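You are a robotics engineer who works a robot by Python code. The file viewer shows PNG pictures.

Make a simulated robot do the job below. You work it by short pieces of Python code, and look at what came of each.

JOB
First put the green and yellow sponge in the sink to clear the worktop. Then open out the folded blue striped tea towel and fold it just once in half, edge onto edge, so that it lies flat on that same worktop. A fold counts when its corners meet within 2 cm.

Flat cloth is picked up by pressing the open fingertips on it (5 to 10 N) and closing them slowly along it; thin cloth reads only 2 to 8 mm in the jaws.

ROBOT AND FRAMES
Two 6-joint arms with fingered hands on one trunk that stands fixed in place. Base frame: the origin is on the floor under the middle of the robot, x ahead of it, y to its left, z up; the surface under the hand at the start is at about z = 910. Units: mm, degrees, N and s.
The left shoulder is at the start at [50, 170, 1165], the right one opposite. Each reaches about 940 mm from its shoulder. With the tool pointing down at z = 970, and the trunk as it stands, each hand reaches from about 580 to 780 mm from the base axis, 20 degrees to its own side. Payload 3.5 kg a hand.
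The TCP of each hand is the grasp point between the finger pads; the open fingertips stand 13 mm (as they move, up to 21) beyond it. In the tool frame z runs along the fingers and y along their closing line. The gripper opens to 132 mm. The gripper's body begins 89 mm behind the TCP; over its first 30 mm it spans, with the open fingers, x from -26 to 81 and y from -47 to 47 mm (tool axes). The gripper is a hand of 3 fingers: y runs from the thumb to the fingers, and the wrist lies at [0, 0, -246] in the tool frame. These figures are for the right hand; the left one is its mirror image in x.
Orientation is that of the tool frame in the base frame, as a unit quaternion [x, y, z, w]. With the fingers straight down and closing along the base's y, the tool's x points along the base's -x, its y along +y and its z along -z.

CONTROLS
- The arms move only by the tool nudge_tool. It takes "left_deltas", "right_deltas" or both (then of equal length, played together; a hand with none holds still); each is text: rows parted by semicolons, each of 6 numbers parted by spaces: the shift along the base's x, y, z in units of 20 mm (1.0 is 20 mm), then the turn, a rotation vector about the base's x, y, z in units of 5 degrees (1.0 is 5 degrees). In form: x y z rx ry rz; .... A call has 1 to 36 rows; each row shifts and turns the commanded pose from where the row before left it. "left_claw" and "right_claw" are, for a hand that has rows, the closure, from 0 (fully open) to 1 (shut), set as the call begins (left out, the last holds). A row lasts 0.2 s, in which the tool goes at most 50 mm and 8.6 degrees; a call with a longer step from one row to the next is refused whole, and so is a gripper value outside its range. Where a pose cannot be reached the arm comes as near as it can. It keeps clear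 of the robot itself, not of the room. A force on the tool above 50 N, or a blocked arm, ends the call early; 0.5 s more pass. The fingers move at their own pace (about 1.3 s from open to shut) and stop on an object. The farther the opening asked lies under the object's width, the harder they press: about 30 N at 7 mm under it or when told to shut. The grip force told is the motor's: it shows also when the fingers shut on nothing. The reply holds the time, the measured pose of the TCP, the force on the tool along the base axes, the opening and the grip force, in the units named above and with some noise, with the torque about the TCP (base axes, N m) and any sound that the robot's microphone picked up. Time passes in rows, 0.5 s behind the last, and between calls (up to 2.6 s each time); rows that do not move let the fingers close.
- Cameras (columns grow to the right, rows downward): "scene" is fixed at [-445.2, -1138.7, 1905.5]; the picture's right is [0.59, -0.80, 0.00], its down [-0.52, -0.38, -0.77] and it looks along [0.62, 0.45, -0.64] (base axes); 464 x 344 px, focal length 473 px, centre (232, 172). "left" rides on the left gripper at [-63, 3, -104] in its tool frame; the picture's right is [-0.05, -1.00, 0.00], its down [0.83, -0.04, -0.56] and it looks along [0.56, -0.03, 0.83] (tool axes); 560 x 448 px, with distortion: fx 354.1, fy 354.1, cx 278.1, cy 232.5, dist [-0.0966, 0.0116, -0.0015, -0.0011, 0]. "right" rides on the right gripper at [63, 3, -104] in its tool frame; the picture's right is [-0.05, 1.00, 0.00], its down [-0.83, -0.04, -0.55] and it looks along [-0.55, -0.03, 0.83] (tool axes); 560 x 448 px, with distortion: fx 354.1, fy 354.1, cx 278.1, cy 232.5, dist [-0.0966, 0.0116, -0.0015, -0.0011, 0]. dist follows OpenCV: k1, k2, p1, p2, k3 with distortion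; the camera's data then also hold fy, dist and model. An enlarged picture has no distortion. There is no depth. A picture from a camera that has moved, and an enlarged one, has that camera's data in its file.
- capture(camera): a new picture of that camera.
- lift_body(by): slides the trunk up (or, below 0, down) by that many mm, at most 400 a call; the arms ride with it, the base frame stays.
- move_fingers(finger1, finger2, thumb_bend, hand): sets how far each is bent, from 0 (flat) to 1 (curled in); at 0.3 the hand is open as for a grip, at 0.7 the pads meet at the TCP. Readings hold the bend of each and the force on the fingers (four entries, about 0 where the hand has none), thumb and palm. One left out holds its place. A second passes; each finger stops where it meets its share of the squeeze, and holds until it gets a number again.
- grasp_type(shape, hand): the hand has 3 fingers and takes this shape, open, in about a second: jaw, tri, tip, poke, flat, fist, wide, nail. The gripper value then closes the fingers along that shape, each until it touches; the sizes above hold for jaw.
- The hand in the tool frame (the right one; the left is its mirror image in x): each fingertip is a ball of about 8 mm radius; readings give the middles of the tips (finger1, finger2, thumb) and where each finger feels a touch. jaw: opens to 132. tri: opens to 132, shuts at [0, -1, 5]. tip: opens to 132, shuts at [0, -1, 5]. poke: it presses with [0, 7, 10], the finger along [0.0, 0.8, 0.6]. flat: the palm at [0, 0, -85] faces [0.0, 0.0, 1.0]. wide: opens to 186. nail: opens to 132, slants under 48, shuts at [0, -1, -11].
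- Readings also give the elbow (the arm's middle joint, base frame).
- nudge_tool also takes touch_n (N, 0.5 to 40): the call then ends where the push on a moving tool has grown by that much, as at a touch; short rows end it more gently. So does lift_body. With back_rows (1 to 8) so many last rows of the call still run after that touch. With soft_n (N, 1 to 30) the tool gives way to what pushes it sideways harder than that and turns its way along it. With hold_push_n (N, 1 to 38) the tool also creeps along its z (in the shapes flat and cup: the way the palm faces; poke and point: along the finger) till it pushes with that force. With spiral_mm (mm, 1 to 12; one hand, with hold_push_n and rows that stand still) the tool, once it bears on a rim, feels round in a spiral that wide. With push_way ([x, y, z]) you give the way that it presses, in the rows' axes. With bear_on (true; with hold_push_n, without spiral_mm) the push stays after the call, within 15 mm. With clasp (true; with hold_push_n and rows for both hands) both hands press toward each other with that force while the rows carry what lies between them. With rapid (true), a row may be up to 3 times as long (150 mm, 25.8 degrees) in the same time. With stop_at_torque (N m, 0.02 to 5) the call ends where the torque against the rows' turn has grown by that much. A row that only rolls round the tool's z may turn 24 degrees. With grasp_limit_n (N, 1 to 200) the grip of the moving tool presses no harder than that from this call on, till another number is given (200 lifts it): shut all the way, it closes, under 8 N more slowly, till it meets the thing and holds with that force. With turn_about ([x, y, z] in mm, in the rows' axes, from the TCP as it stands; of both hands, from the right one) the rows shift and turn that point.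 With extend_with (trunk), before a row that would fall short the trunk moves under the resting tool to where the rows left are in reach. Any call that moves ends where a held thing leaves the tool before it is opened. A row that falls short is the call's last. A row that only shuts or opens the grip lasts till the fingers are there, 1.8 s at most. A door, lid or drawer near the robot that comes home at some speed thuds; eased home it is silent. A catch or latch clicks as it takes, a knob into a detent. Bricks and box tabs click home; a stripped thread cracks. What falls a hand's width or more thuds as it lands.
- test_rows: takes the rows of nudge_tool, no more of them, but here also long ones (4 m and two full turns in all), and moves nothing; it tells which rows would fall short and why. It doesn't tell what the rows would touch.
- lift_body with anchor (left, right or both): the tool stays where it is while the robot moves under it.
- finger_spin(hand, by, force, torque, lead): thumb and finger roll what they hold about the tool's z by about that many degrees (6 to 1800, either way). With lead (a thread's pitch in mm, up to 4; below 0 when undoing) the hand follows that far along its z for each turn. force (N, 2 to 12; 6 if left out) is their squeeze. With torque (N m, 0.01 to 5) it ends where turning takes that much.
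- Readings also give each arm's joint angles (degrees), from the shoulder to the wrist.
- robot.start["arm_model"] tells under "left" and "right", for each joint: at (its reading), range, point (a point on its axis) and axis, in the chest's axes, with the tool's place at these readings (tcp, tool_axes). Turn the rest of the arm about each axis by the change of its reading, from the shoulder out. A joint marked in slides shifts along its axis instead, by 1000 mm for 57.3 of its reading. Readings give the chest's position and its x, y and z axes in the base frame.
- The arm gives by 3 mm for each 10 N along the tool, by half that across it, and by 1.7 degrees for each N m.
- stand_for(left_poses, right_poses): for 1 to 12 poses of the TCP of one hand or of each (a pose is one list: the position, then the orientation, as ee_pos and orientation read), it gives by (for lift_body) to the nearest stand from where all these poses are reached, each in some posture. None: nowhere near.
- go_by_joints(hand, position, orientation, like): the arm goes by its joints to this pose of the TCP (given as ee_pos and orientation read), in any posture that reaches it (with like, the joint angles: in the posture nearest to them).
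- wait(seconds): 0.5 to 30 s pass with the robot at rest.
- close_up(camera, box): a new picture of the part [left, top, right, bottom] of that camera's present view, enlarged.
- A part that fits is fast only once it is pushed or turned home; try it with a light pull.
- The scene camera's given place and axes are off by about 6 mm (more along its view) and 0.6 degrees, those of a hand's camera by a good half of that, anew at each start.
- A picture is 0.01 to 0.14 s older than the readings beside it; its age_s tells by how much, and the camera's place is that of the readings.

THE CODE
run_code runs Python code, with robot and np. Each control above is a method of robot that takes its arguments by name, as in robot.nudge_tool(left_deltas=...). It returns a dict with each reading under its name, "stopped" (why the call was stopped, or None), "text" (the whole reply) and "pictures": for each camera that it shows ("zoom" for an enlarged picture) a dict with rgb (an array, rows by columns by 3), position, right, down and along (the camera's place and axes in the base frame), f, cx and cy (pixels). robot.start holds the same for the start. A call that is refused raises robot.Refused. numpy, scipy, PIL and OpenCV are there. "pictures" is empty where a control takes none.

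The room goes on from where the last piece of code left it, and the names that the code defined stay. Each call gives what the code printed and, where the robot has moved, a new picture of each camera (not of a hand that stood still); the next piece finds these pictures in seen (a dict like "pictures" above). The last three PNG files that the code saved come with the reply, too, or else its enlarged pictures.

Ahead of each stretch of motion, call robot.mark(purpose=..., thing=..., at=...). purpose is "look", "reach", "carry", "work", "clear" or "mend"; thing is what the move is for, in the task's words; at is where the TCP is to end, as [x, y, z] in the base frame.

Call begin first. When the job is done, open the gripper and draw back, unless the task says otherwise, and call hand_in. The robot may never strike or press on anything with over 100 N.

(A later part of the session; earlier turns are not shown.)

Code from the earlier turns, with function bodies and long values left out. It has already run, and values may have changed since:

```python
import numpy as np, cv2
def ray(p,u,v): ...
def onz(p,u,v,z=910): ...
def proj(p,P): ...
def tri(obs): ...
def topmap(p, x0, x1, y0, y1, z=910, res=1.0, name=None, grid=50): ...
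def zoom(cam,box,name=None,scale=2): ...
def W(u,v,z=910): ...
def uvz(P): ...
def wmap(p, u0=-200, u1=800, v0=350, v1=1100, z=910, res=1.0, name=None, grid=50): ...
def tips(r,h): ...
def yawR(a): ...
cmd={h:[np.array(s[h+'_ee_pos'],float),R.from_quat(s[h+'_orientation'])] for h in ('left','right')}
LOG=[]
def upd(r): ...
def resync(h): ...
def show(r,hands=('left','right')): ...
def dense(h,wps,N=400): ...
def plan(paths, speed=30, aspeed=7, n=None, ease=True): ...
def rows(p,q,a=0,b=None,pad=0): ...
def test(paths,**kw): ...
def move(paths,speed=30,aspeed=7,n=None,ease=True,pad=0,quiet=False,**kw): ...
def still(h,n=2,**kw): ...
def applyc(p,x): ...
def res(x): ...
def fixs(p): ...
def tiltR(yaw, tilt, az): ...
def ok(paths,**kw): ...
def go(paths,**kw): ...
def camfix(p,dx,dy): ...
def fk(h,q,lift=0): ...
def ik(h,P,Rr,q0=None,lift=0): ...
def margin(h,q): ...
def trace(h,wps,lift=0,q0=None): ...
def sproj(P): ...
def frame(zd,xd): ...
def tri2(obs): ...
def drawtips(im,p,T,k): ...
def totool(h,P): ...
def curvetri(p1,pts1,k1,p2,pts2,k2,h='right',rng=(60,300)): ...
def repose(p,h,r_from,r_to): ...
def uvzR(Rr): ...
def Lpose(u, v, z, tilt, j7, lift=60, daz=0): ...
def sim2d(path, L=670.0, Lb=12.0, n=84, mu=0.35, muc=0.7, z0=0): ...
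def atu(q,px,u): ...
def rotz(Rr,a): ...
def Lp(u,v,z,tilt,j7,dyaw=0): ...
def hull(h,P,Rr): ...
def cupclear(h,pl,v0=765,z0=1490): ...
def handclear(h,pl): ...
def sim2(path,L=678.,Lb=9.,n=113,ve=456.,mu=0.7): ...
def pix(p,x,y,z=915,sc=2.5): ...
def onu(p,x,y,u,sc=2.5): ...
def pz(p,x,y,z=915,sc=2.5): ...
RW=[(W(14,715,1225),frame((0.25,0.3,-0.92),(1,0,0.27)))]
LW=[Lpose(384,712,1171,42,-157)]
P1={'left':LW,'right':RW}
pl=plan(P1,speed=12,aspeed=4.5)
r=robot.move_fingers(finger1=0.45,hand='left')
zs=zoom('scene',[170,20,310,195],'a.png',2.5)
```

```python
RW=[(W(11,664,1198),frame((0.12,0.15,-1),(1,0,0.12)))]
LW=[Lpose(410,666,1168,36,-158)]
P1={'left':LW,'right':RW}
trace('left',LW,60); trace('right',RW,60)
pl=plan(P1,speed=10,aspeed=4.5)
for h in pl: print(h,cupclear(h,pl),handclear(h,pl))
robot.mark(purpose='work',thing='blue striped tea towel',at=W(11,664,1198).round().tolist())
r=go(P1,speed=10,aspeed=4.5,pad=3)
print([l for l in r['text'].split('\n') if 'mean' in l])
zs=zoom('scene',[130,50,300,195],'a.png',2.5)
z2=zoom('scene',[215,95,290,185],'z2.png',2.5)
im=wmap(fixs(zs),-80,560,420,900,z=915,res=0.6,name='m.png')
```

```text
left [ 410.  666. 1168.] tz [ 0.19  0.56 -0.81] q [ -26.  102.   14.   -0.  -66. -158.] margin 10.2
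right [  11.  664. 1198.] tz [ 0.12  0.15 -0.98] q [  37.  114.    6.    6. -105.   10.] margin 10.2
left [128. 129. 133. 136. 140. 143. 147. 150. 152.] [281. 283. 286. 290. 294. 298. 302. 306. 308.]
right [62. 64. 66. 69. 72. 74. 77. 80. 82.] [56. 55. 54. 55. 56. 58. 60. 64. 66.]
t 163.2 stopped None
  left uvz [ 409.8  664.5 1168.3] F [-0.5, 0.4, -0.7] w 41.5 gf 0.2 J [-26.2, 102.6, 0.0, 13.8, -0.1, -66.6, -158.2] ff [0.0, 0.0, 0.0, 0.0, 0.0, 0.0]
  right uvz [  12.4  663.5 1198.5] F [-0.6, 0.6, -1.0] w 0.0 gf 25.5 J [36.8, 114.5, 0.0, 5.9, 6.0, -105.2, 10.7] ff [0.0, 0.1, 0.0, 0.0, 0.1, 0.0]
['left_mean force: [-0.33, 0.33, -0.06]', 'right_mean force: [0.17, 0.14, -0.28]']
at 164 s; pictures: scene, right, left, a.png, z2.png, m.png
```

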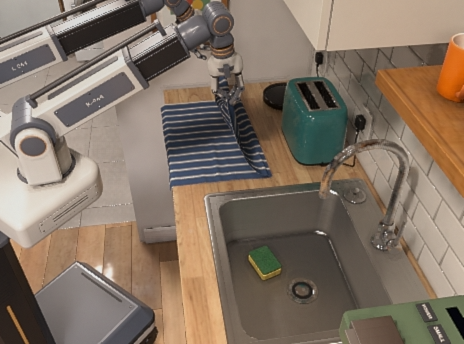

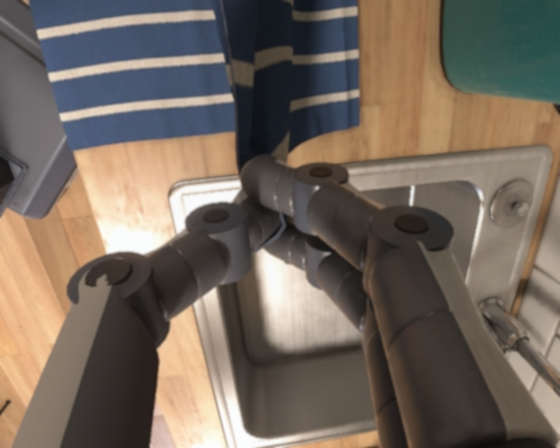

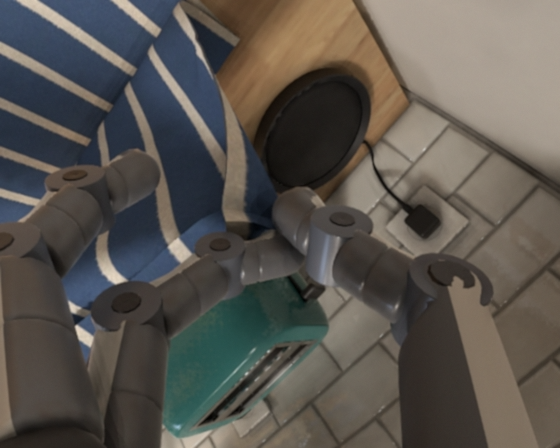

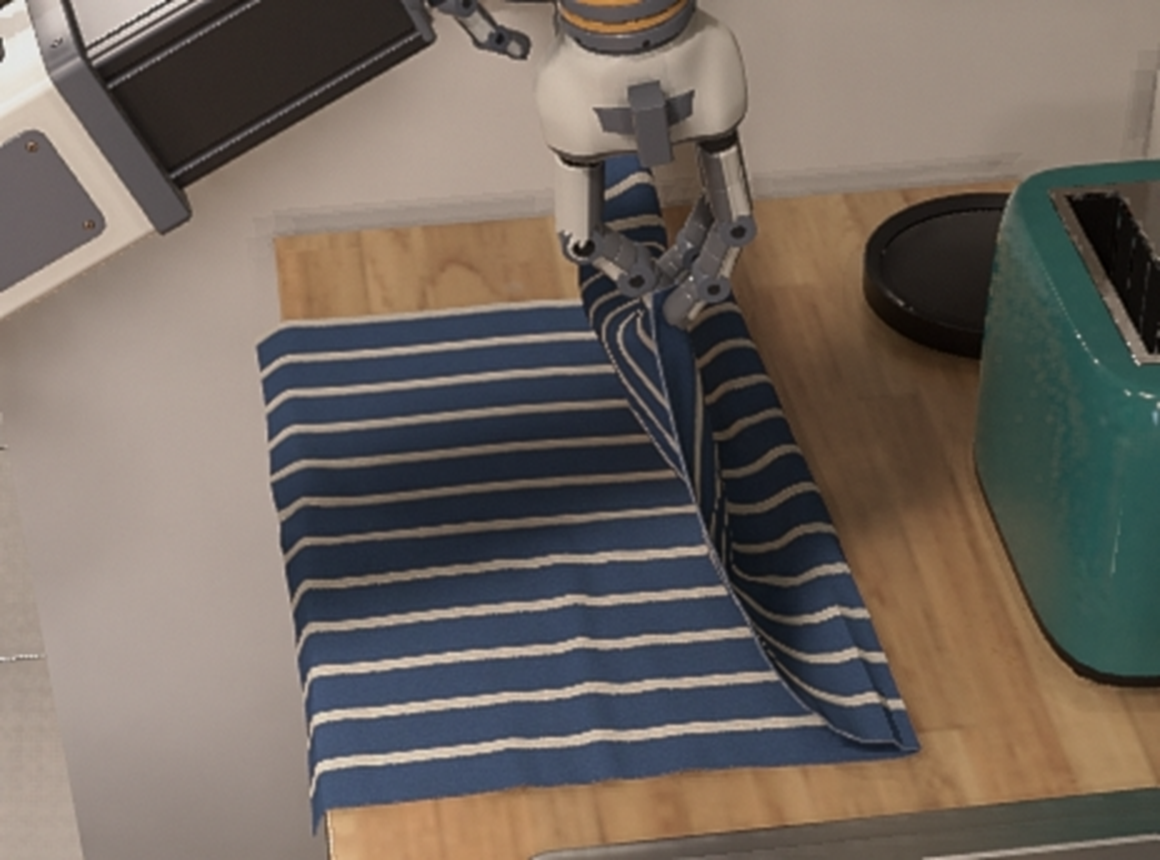

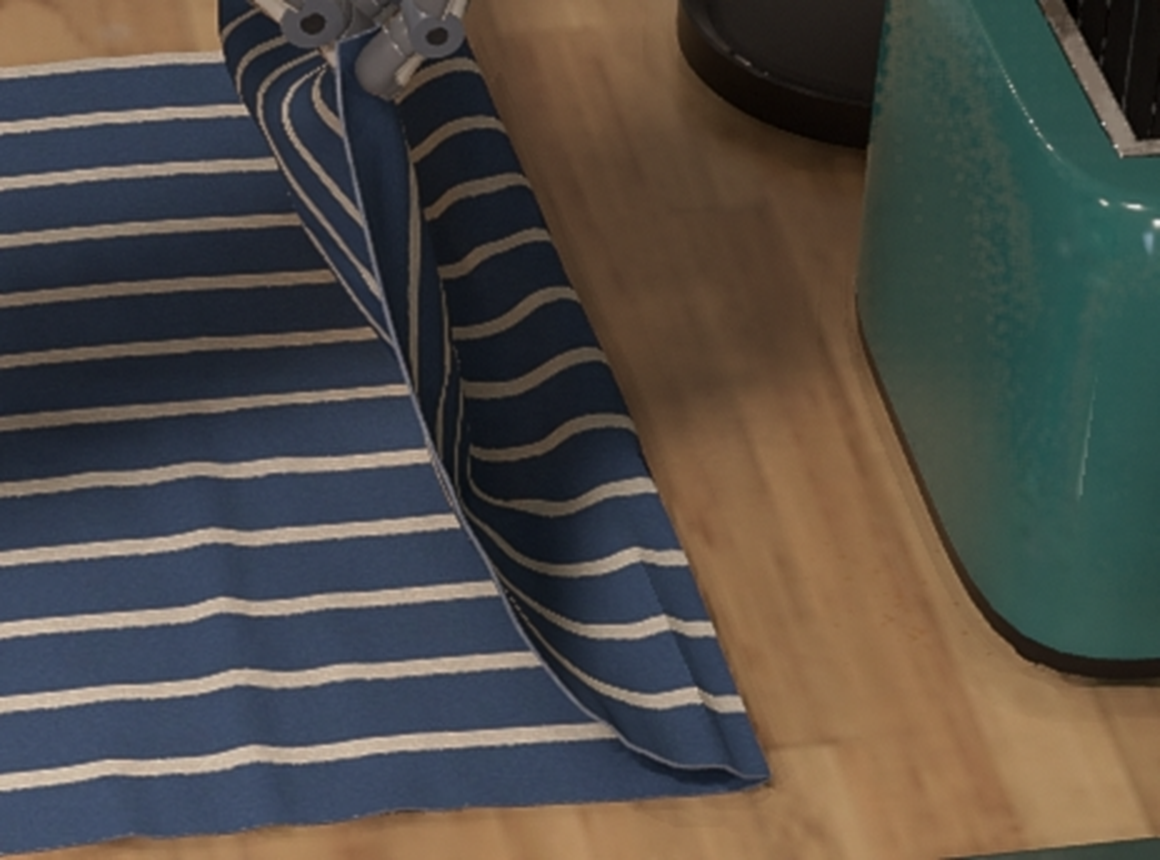

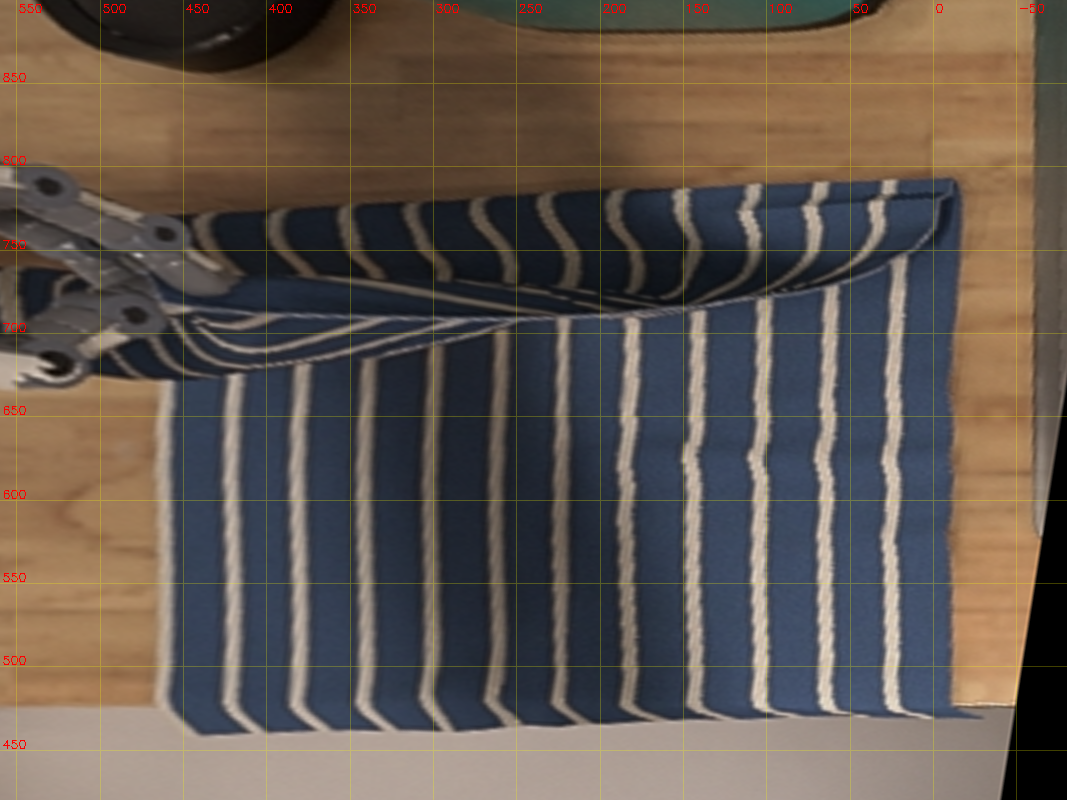

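```python
L=seen['left']
zl=zoom('left',[110,0,310,160],'zl.png',2)
print(zl['rgb'].shape)
for z in (915,921,928): print(z,uvz(onz(L,238,41,z)).round(1),uvz(onz(L,217,75,z)).round(1))
im=wmap(L,250,600,600,1000,z=915,res=0.5,name='ml.png')
z2=zoom('scene',[220,95,270,140],'z2.png',2.5)
```

```text
(445, 560, 3)
915 [462.5 778.4 915. ] [424.5 781.9 915. ]
921 [462.1 774.5 921. ] [424.7 777.9 921. ]
928 [461.5 769.9 928. ] [425.  773.3 928. ]
at 164 s; pictures: zl.png, ml.png, z2.png
```

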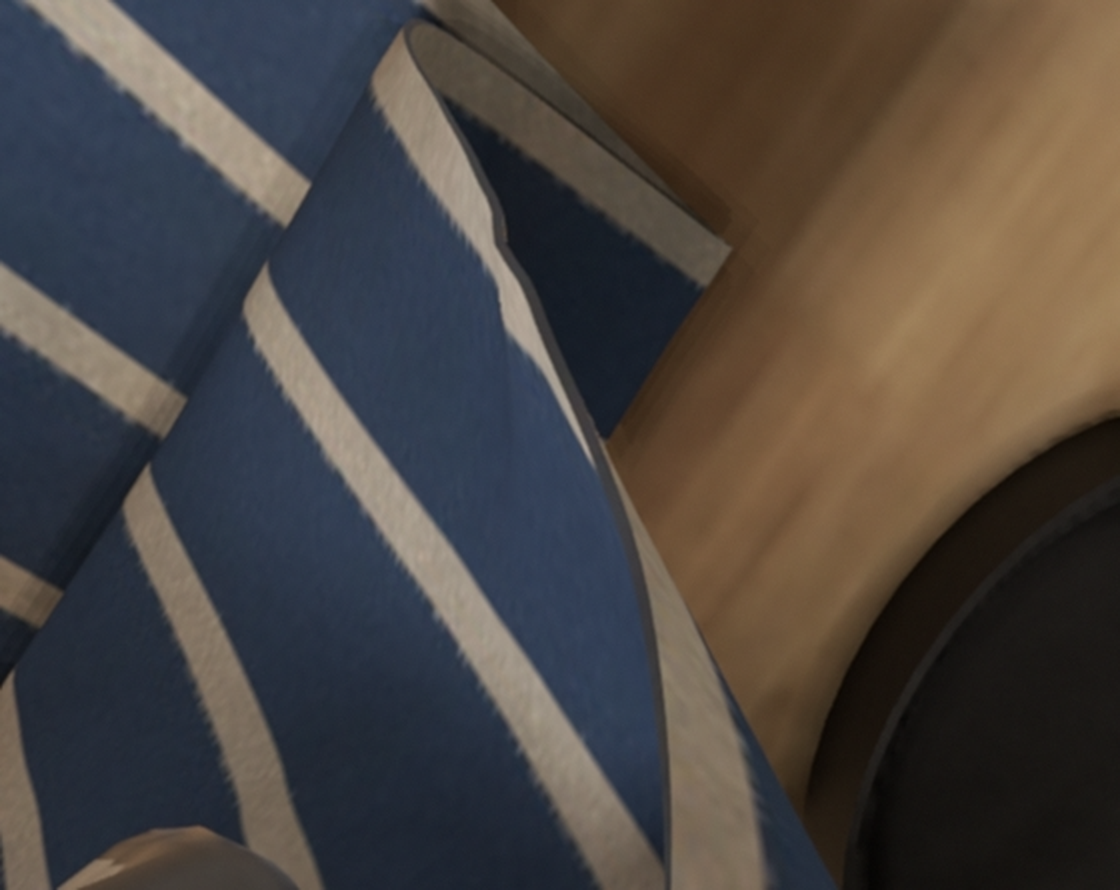

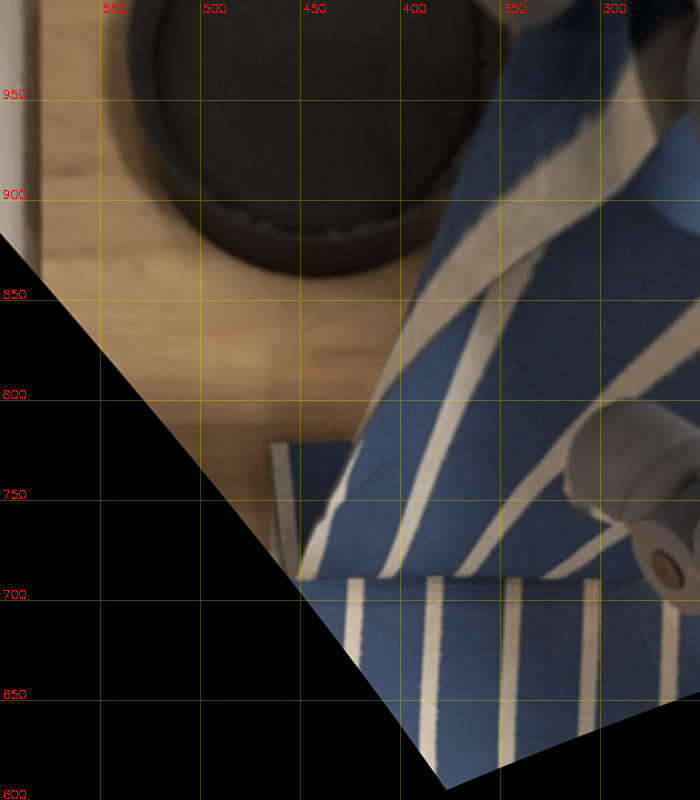

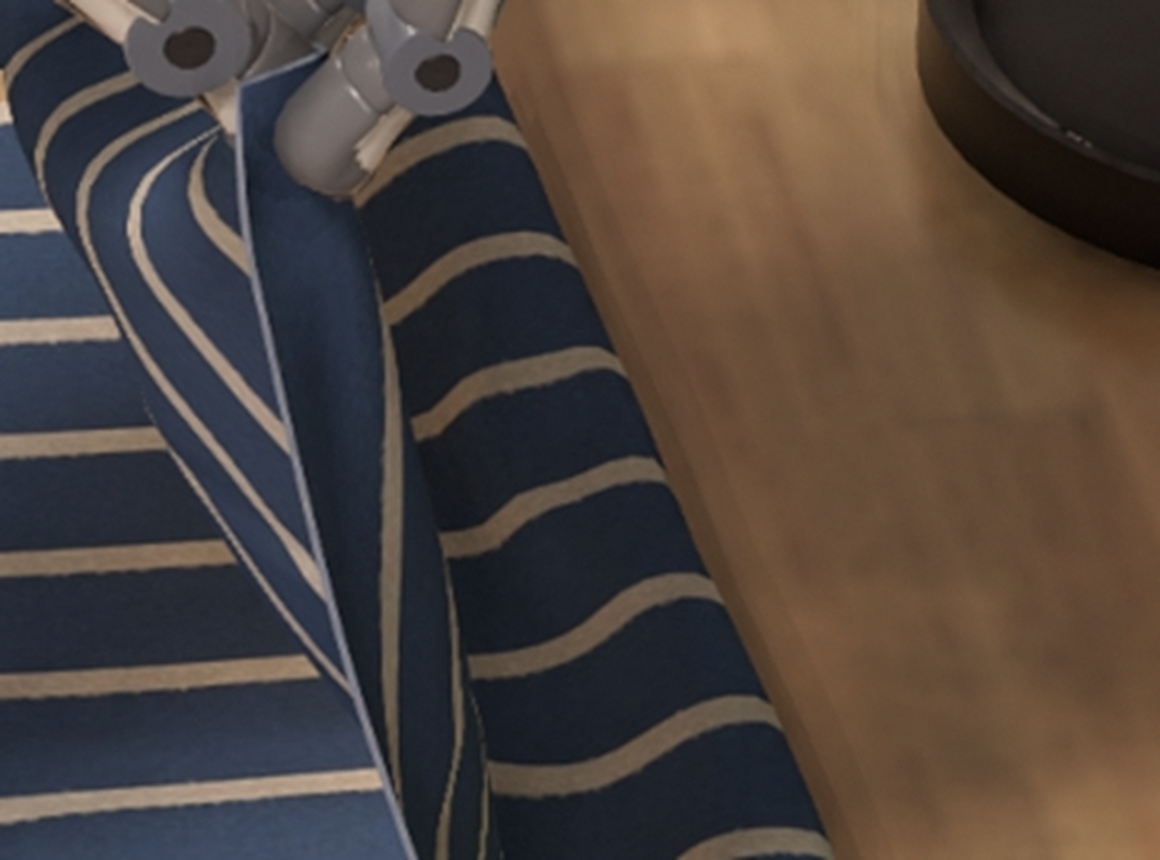

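```python
RW=[(W(16,715,1222),frame((0.28,0.3,-0.9),(1,0,0.3))),
    (W(20,750,1236),frame((0.42,0.42,-0.8),(1,0,0.55))),
    (W(22,768,1238),frame((0.47,0.45,-0.76),(1,0,0.62))),
    (W(22,768,1236),frame((0.47,0.45,-0.76),(1,0,0.62)))]
LW=[Lpose(417,725,1208,51,-157),Lpose(424,775,1235,66,-157),Lpose(427,804,1230,77,-157),Lpose(427,804,1208,76,-157)]
P1={'left':LW,'right':RW}
trace('left',LW,60); trace('right',RW,60)
pl=plan(P1,speed=13,aspeed=4.5)
print(len(pl['left'][0]))
for h in pl: print(h,cupclear(h,pl),handclear(h,pl))
print(np.linalg.norm(pl['left'][0]-pl['right'][0],axis=1).round())
print(ok(P1,speed=13,aspeed=4.5))
```

```text
left [ 417.  725. 1208.] tz [ 0.24  0.74 -0.63] q [ -27.  102.   15.   -0.  -51. -157.] margin 7.3
left [ 424.  775. 1235.] tz [ 0.27  0.87 -0.41] q [ -28.   99.   15.   -0.  -33. -157.] margin 4.2
left [ 427.  804. 1230.] tz [ 0.28  0.93 -0.22] q [ -28.   95.   16.   -0.  -18. -157.] margin 2.1
left [ 427.  804. 1208.] tz [ 0.28  0.93 -0.24] q [ -28.   94.   16.   -0.  -18. -157.] margin 2.2
right [  16.  715. 1222.] tz [ 0.28  0.3  -0.91] q [ 41. 114.   7.  15. -95.  10.] margin 20.1
right [  20.  750. 1236.] tz [ 0.42  0.42 -0.8 ] q [ 45. 113.   6.  25. -86.  11.] margin 25.0
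right [  22.  768. 1238.] tz [ 0.47  0.45 -0.76] q [ 46. 112.   7.  29. -83.  11.] margin 26.3
right [  22.  768. 1236.] tz [ 0.47  0.45 -0.76] q [ 46. 112.   7.  29. -82.  10.] margin 26.5
17
left [152. 151. 150. 148. 146. 144. 142. 140. 139. 137. 134. 131. 128. 140.
 152. 163. 170.] [308. 307. 306. 305. 304. 303. 302. 302. 303. 303. 305. 307. 313. 320.
 327. 333. 338.]
right [82. 79. 76. 72. 69. 67. 64. 62. 59. 57. 55. 54. 52. 53. 55. 56. 57.] [ 66.  63.  59.  57.  56.  57.  60.  65.  71.  78.  86.  95.  98. 102.
 106. 107. 107.]
[400. 400. 400. 400. 401. 401. 401. 402. 402. 403. 404. 405. 406. 406.
 407. 407. 408.]
True
at 164 s; pictures: scene
```

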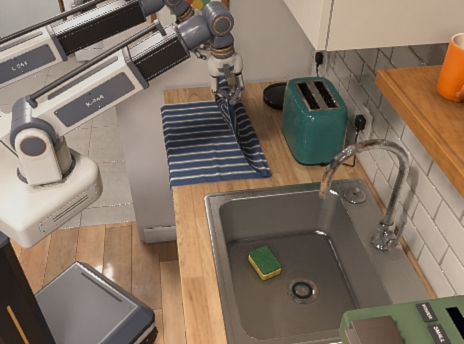

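```python
robot.mark(purpose='mend',thing='blue striped tea towel',at=W(427,804,1208).round().tolist())
r=go(P1,speed=13,aspeed=4.5,pad=3)
print([l for l in r['text'].split('\n') if 'mean' in l])
zs=zoom('scene',[130,50,300,195],'a.png',2.5)
z2=zoom('scene',[215,85,300,185],'z2.png',2.5)
im=wmap(fixs(zs),-80,560,420,900,z=915,res=0.6,name='m.png')
```

```text
t 168.3 stopped None
  left uvz [ 425.3  802.7 1207.8] F [0.0, 0.1, 0.2] w 41.5 gf 0.2 J [-28.2, 93.5, 0.0, 15.4, -2.1, -17.0, -155.1] ff [0.1, 0.0, 0.0, 0.0, 0.0, 0.0]
  right uvz [  23.3  766.  1236.4] F [-0.6, -0.1, -0.9] w 0.0 gf 25.4 J [46.0, 111.8, 0.0, 6.7, 29.0, -82.7, 10.4] ff [0.0, 0.0, 0.0, 0.0, 0.0, 0.0]
['left_mean force: [-0.31, 0.06, -0.5]', 'right_mean force: [0.12, 0.02, -0.15]']
at 169 s; pictures: scene, right, left, a.png, z2.png, m.png
```

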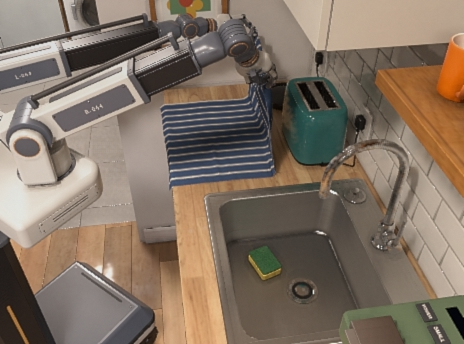

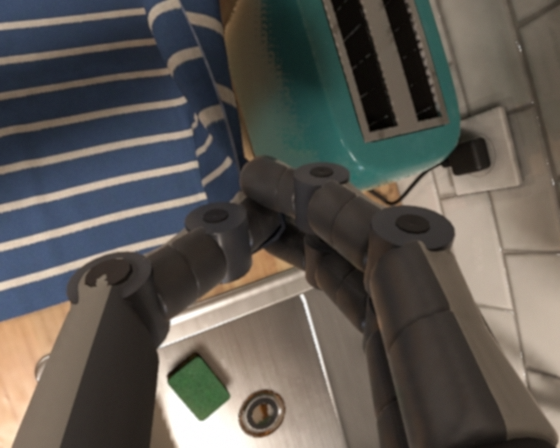

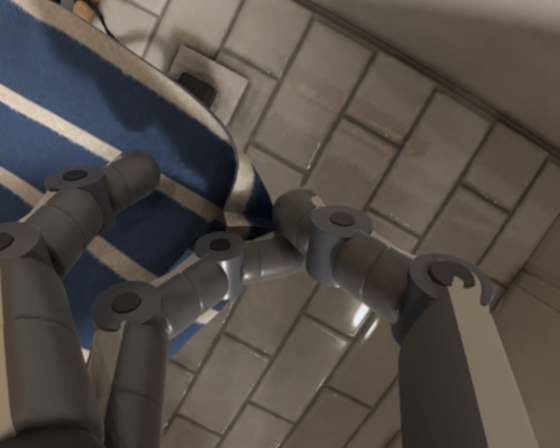

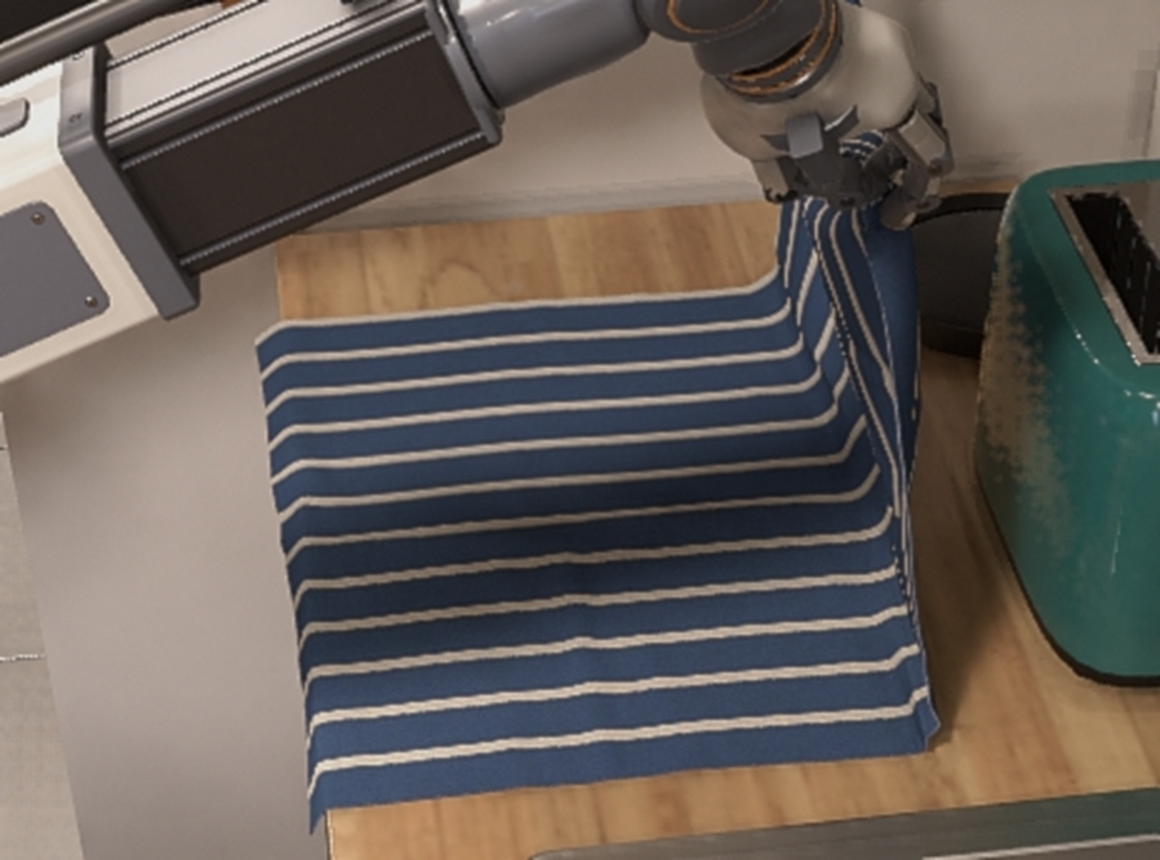

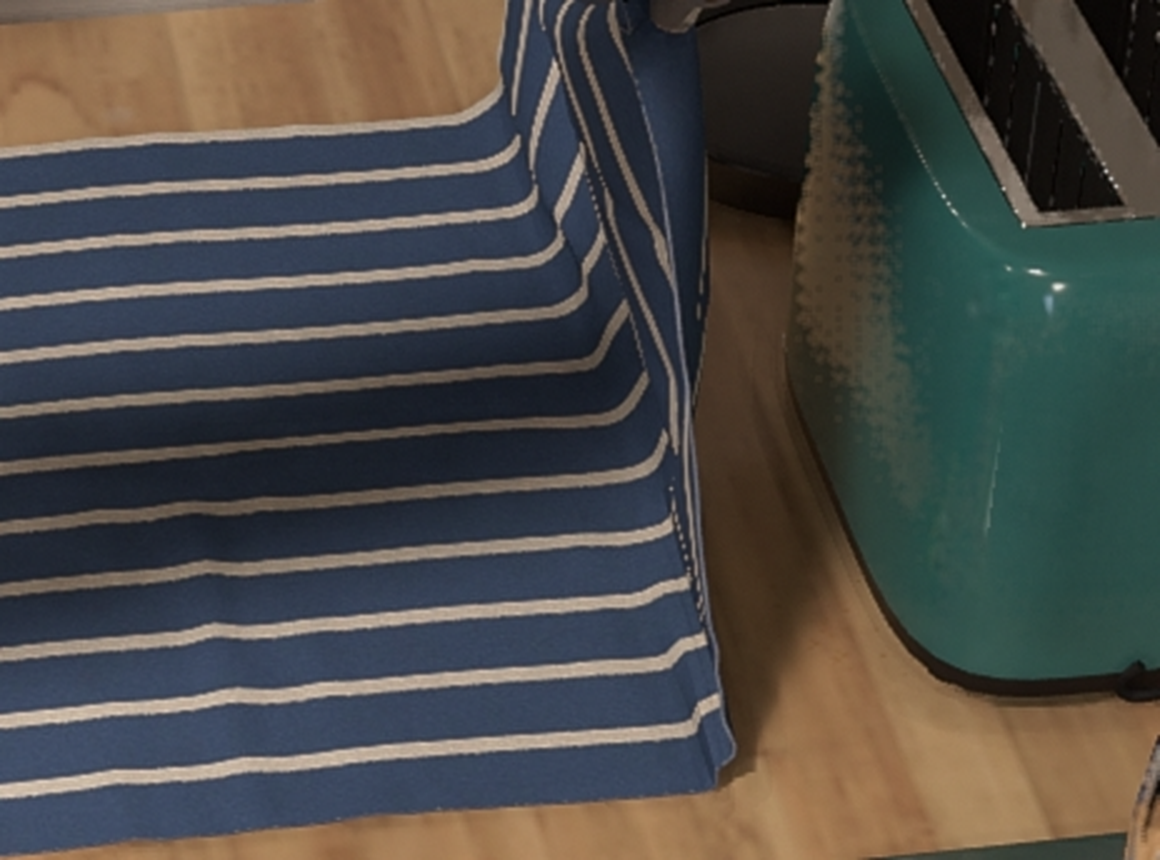

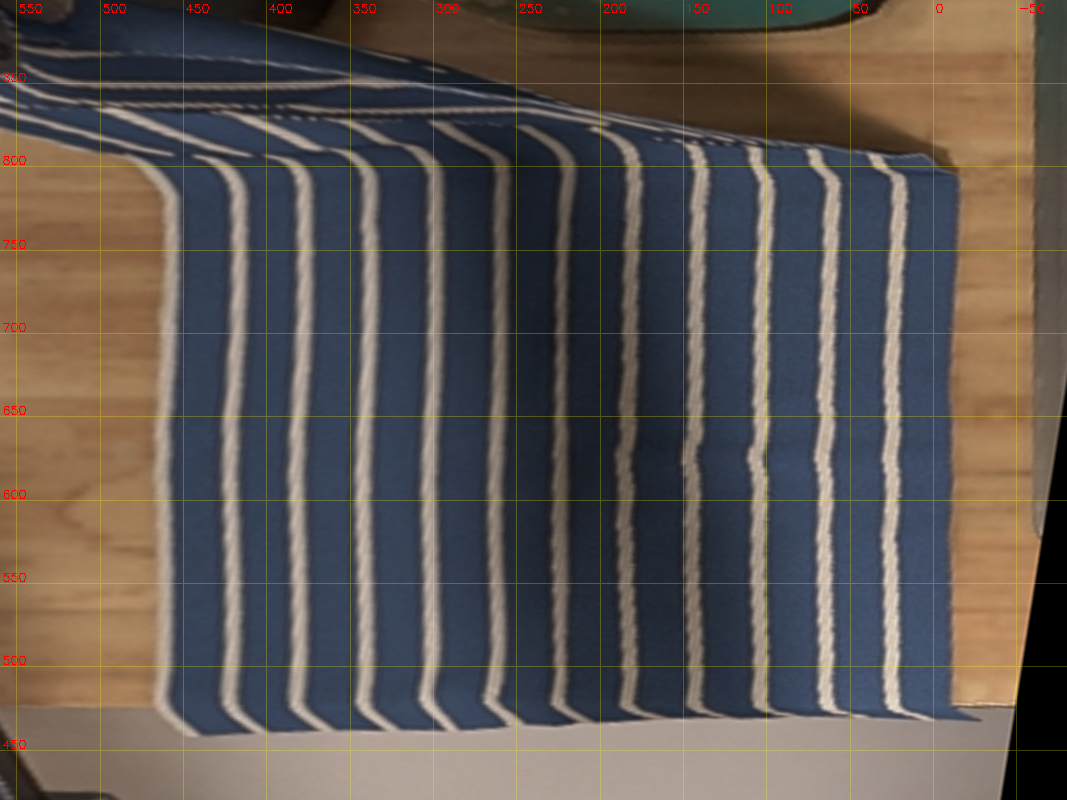

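```python
RW=[(W(20,745,1230),frame((0.4,0.4,-0.82),(1,0,0.5))),
    (W(17,712,1216),frame((0.28,0.3,-0.9),(1,0,0.3))),
    (W(12,664,1186),frame((0.12,0.15,-1),(1,0,0.12)))]
LW=[Lpose(426,772,1206,65,-157),Lpose(424,735,1188,53,-157),Lpose(420,666,1121,34,-158)]
P1={'left':LW,'right':RW}
trace('left',LW,60); trace('right',RW,60)
pl=plan(P1,speed=13,aspeed=4.5)
for h in pl: print(h,cupclear(h,pl),handclear(h,pl))
print(np.linalg.norm(pl['left'][0]-pl['right'][0],axis=1).round())
robot.mark(purpose='work',thing='blue striped tea towel',at=W(12,664,1186).round().tolist())
r=go(P1,speed=13,aspeed=4.5,pad=3)
print([l for l in r['text'].split('\n') if 'mean' in l])
zs=zoom('scene',[130,50,300,195],'a.png',2.5)
z2=zoom('scene',[215,85,300,185],'z2.png',2.5)
im=wmap(fixs(zs),-80,560,420,900,z=915,res=0.6,name='m.png')
```

```text
left [ 426.  772. 1206.] tz [ 0.27  0.86 -0.42] q [ -28.   97.   15.   -0.  -32. -157.] margin 5.3
left [ 424.  735. 1188.] tz [ 0.25  0.76 -0.6 ] q [ -27.   99.   15.   -0.  -47. -157.] margin 6.9
left [ 420.  666. 1121.] tz [ 0.19  0.53 -0.83] q [ -26.   99.   14.   -0.  -65. -158.] margin 9.5
right [  20.  745. 1230.] tz [ 0.4   0.4  -0.82] q [ 44. 113.   6.  23. -87.  11.] margin 25.1
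right [  17.  712. 1216.] tz [ 0.28  0.3  -0.91] q [ 41. 114.   6.  15. -94.  10.] margin 20.6
right [  12.  664. 1186.] tz [ 0.12  0.15 -0.98] q [  37.  113.    6.    6. -104.   10.] margin 11.4
left [170. 164. 152. 142. 135. 135. 136. 137. 140. 142. 143. 145. 149. 155.
 163. 167.] [338. 334. 327. 320. 317. 315. 313. 313. 314. 316. 318. 319. 321. 324.
 326. 328.]
right [57. 56. 55. 55. 57. 61. 65. 68. 71. 74. 76. 79. 83. 88. 92. 94.] [107. 103.  96.  90.  82.  75.  69.  65.  65.  65.  66.  67.  69.  70.
  72.  74.]
[408. 408. 408. 408. 408. 408. 408. 409. 409. 409. 410. 410. 411. 412.
 413. 413.]
t 172.3 stopped None
  left uvz [ 420.7  666.3 1121.7] F [0.2, -0.5, -0.4] w 41.5 gf 0.1 J [-25.6, 98.9, 0.0, 14.0, -0.3, -64.9, -158.2] ff [0.1, 0.1, 0.0, 0.0, 0.1, 0.0]
  right uvz [  12.8  662.6 1186.4] F [1.0, -0.1, -0.2] w 0.0 gf 25.3 J [36.8, 113.4, 0.0, 5.6, 5.7, -103.9, 10.4] ff [0.1, 0.1, 0.0, 0.0, 0.0, 0.0]
['left_mean force: [-0.36, 0.05, -0.03]', 'right_mean force: [-0.1, 0.39, 0.22]']
at 173 s; pictures: scene, right, left, a.png, z2.png, m.png
```

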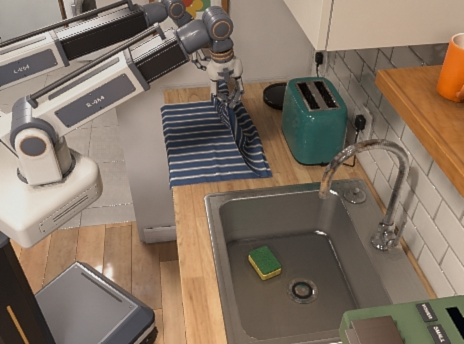

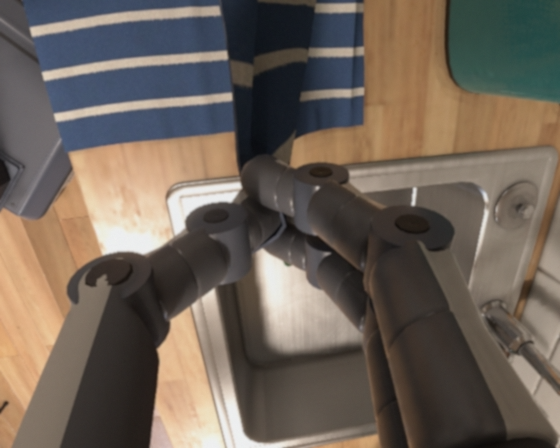

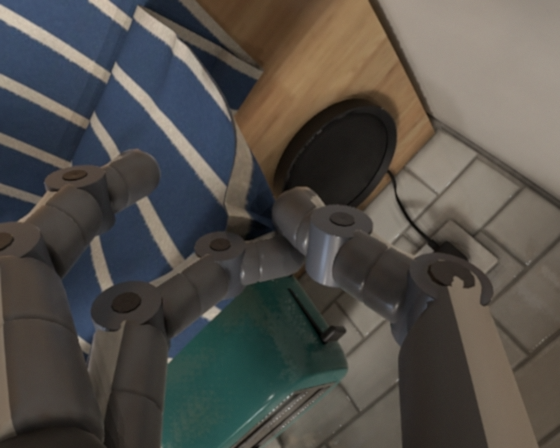

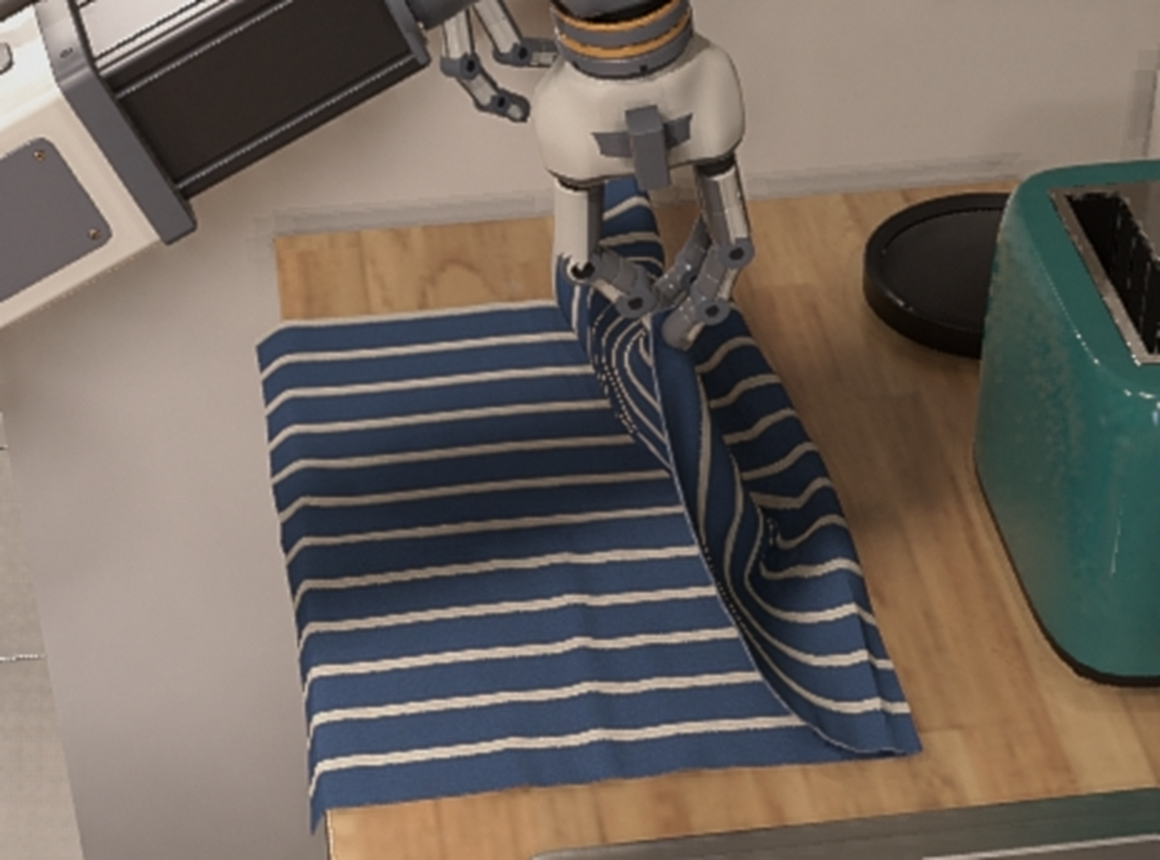

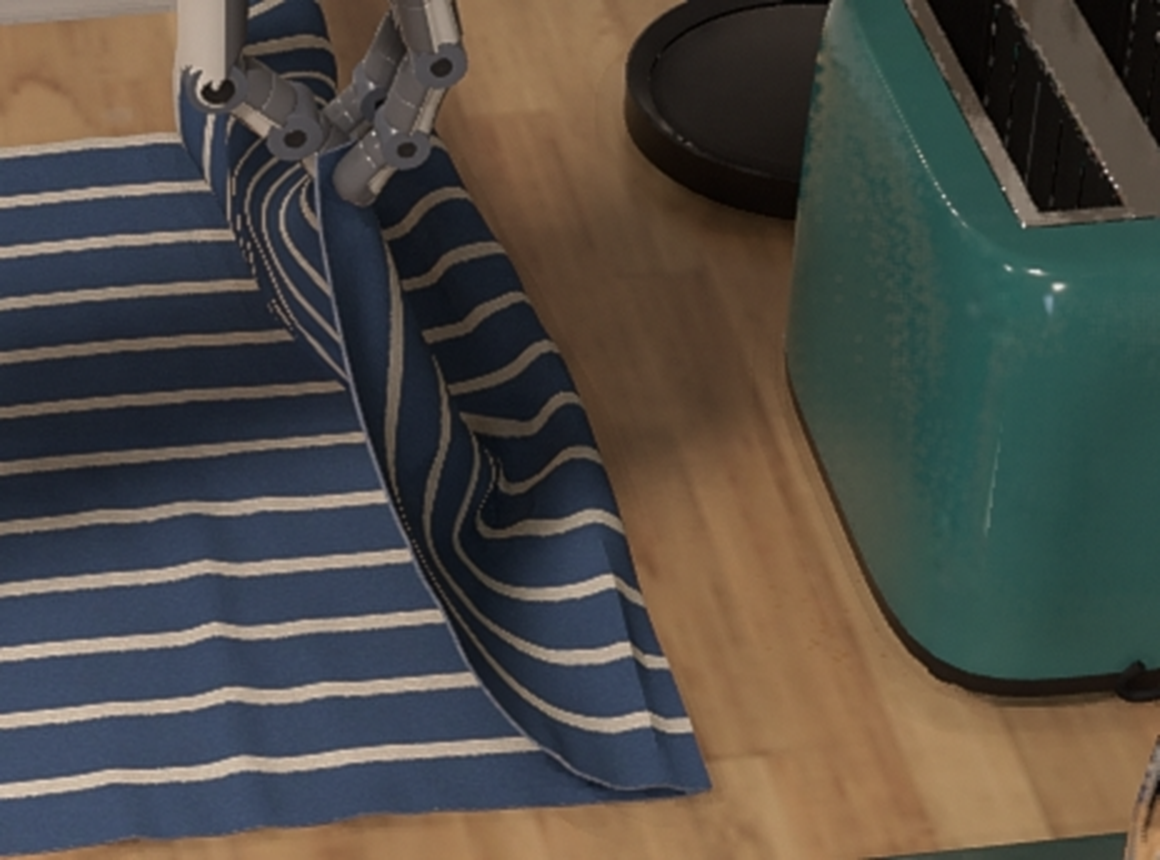

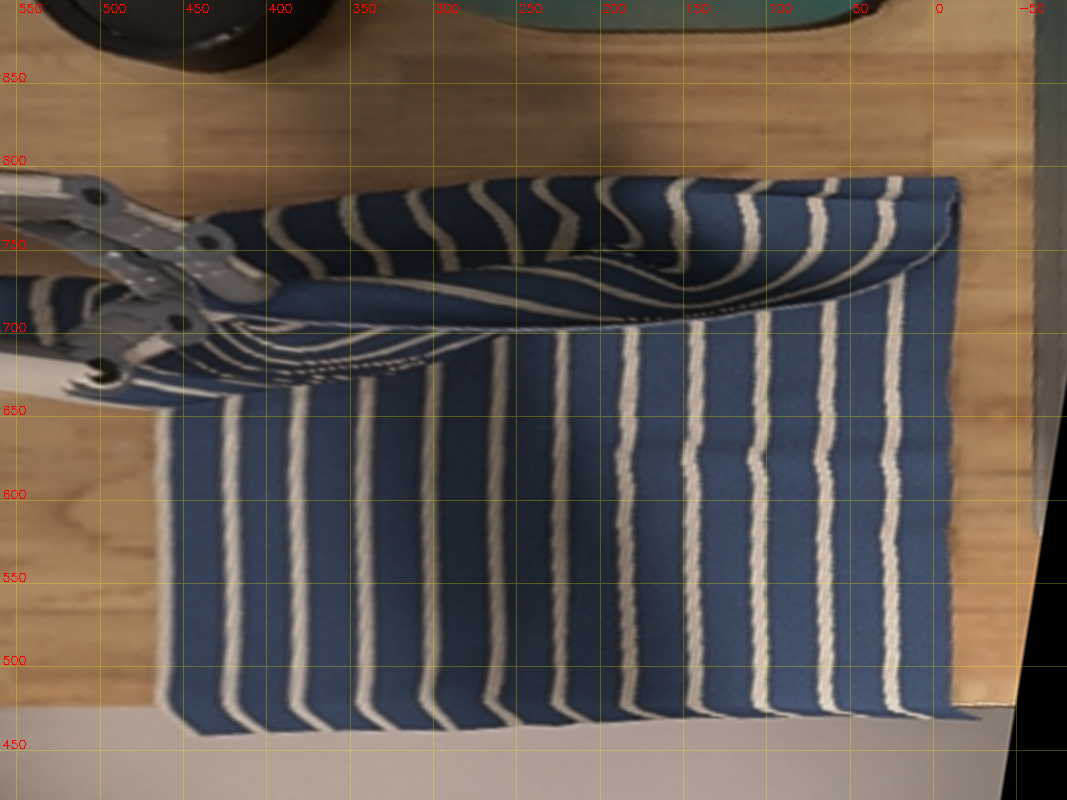

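```python
L=seen['left']
zl=zoom('left',[80,0,320,192],'zl.png',2)
for z in (915,921,928): print(z,uvz(onz(L,263,74,z)).round(1),uvz(onz(L,238,110,z)).round(1))
im=wmap(L,200,560,580,900,z=915,res=0.4,name='ml.png')
z2=zoom('scene',[222,95,274,150],'z2.png',2.5)
```

```text
915 [462.2 778.9 915. ] [422.6 781.8 915. ]
921 [461.9 774.5 921. ] [423.2 777.2 921. ]
928 [461.5 769.3 928. ] [423.8 772.  928. ]
at 173 s; pictures: zl.png, ml.png, z2.png
```

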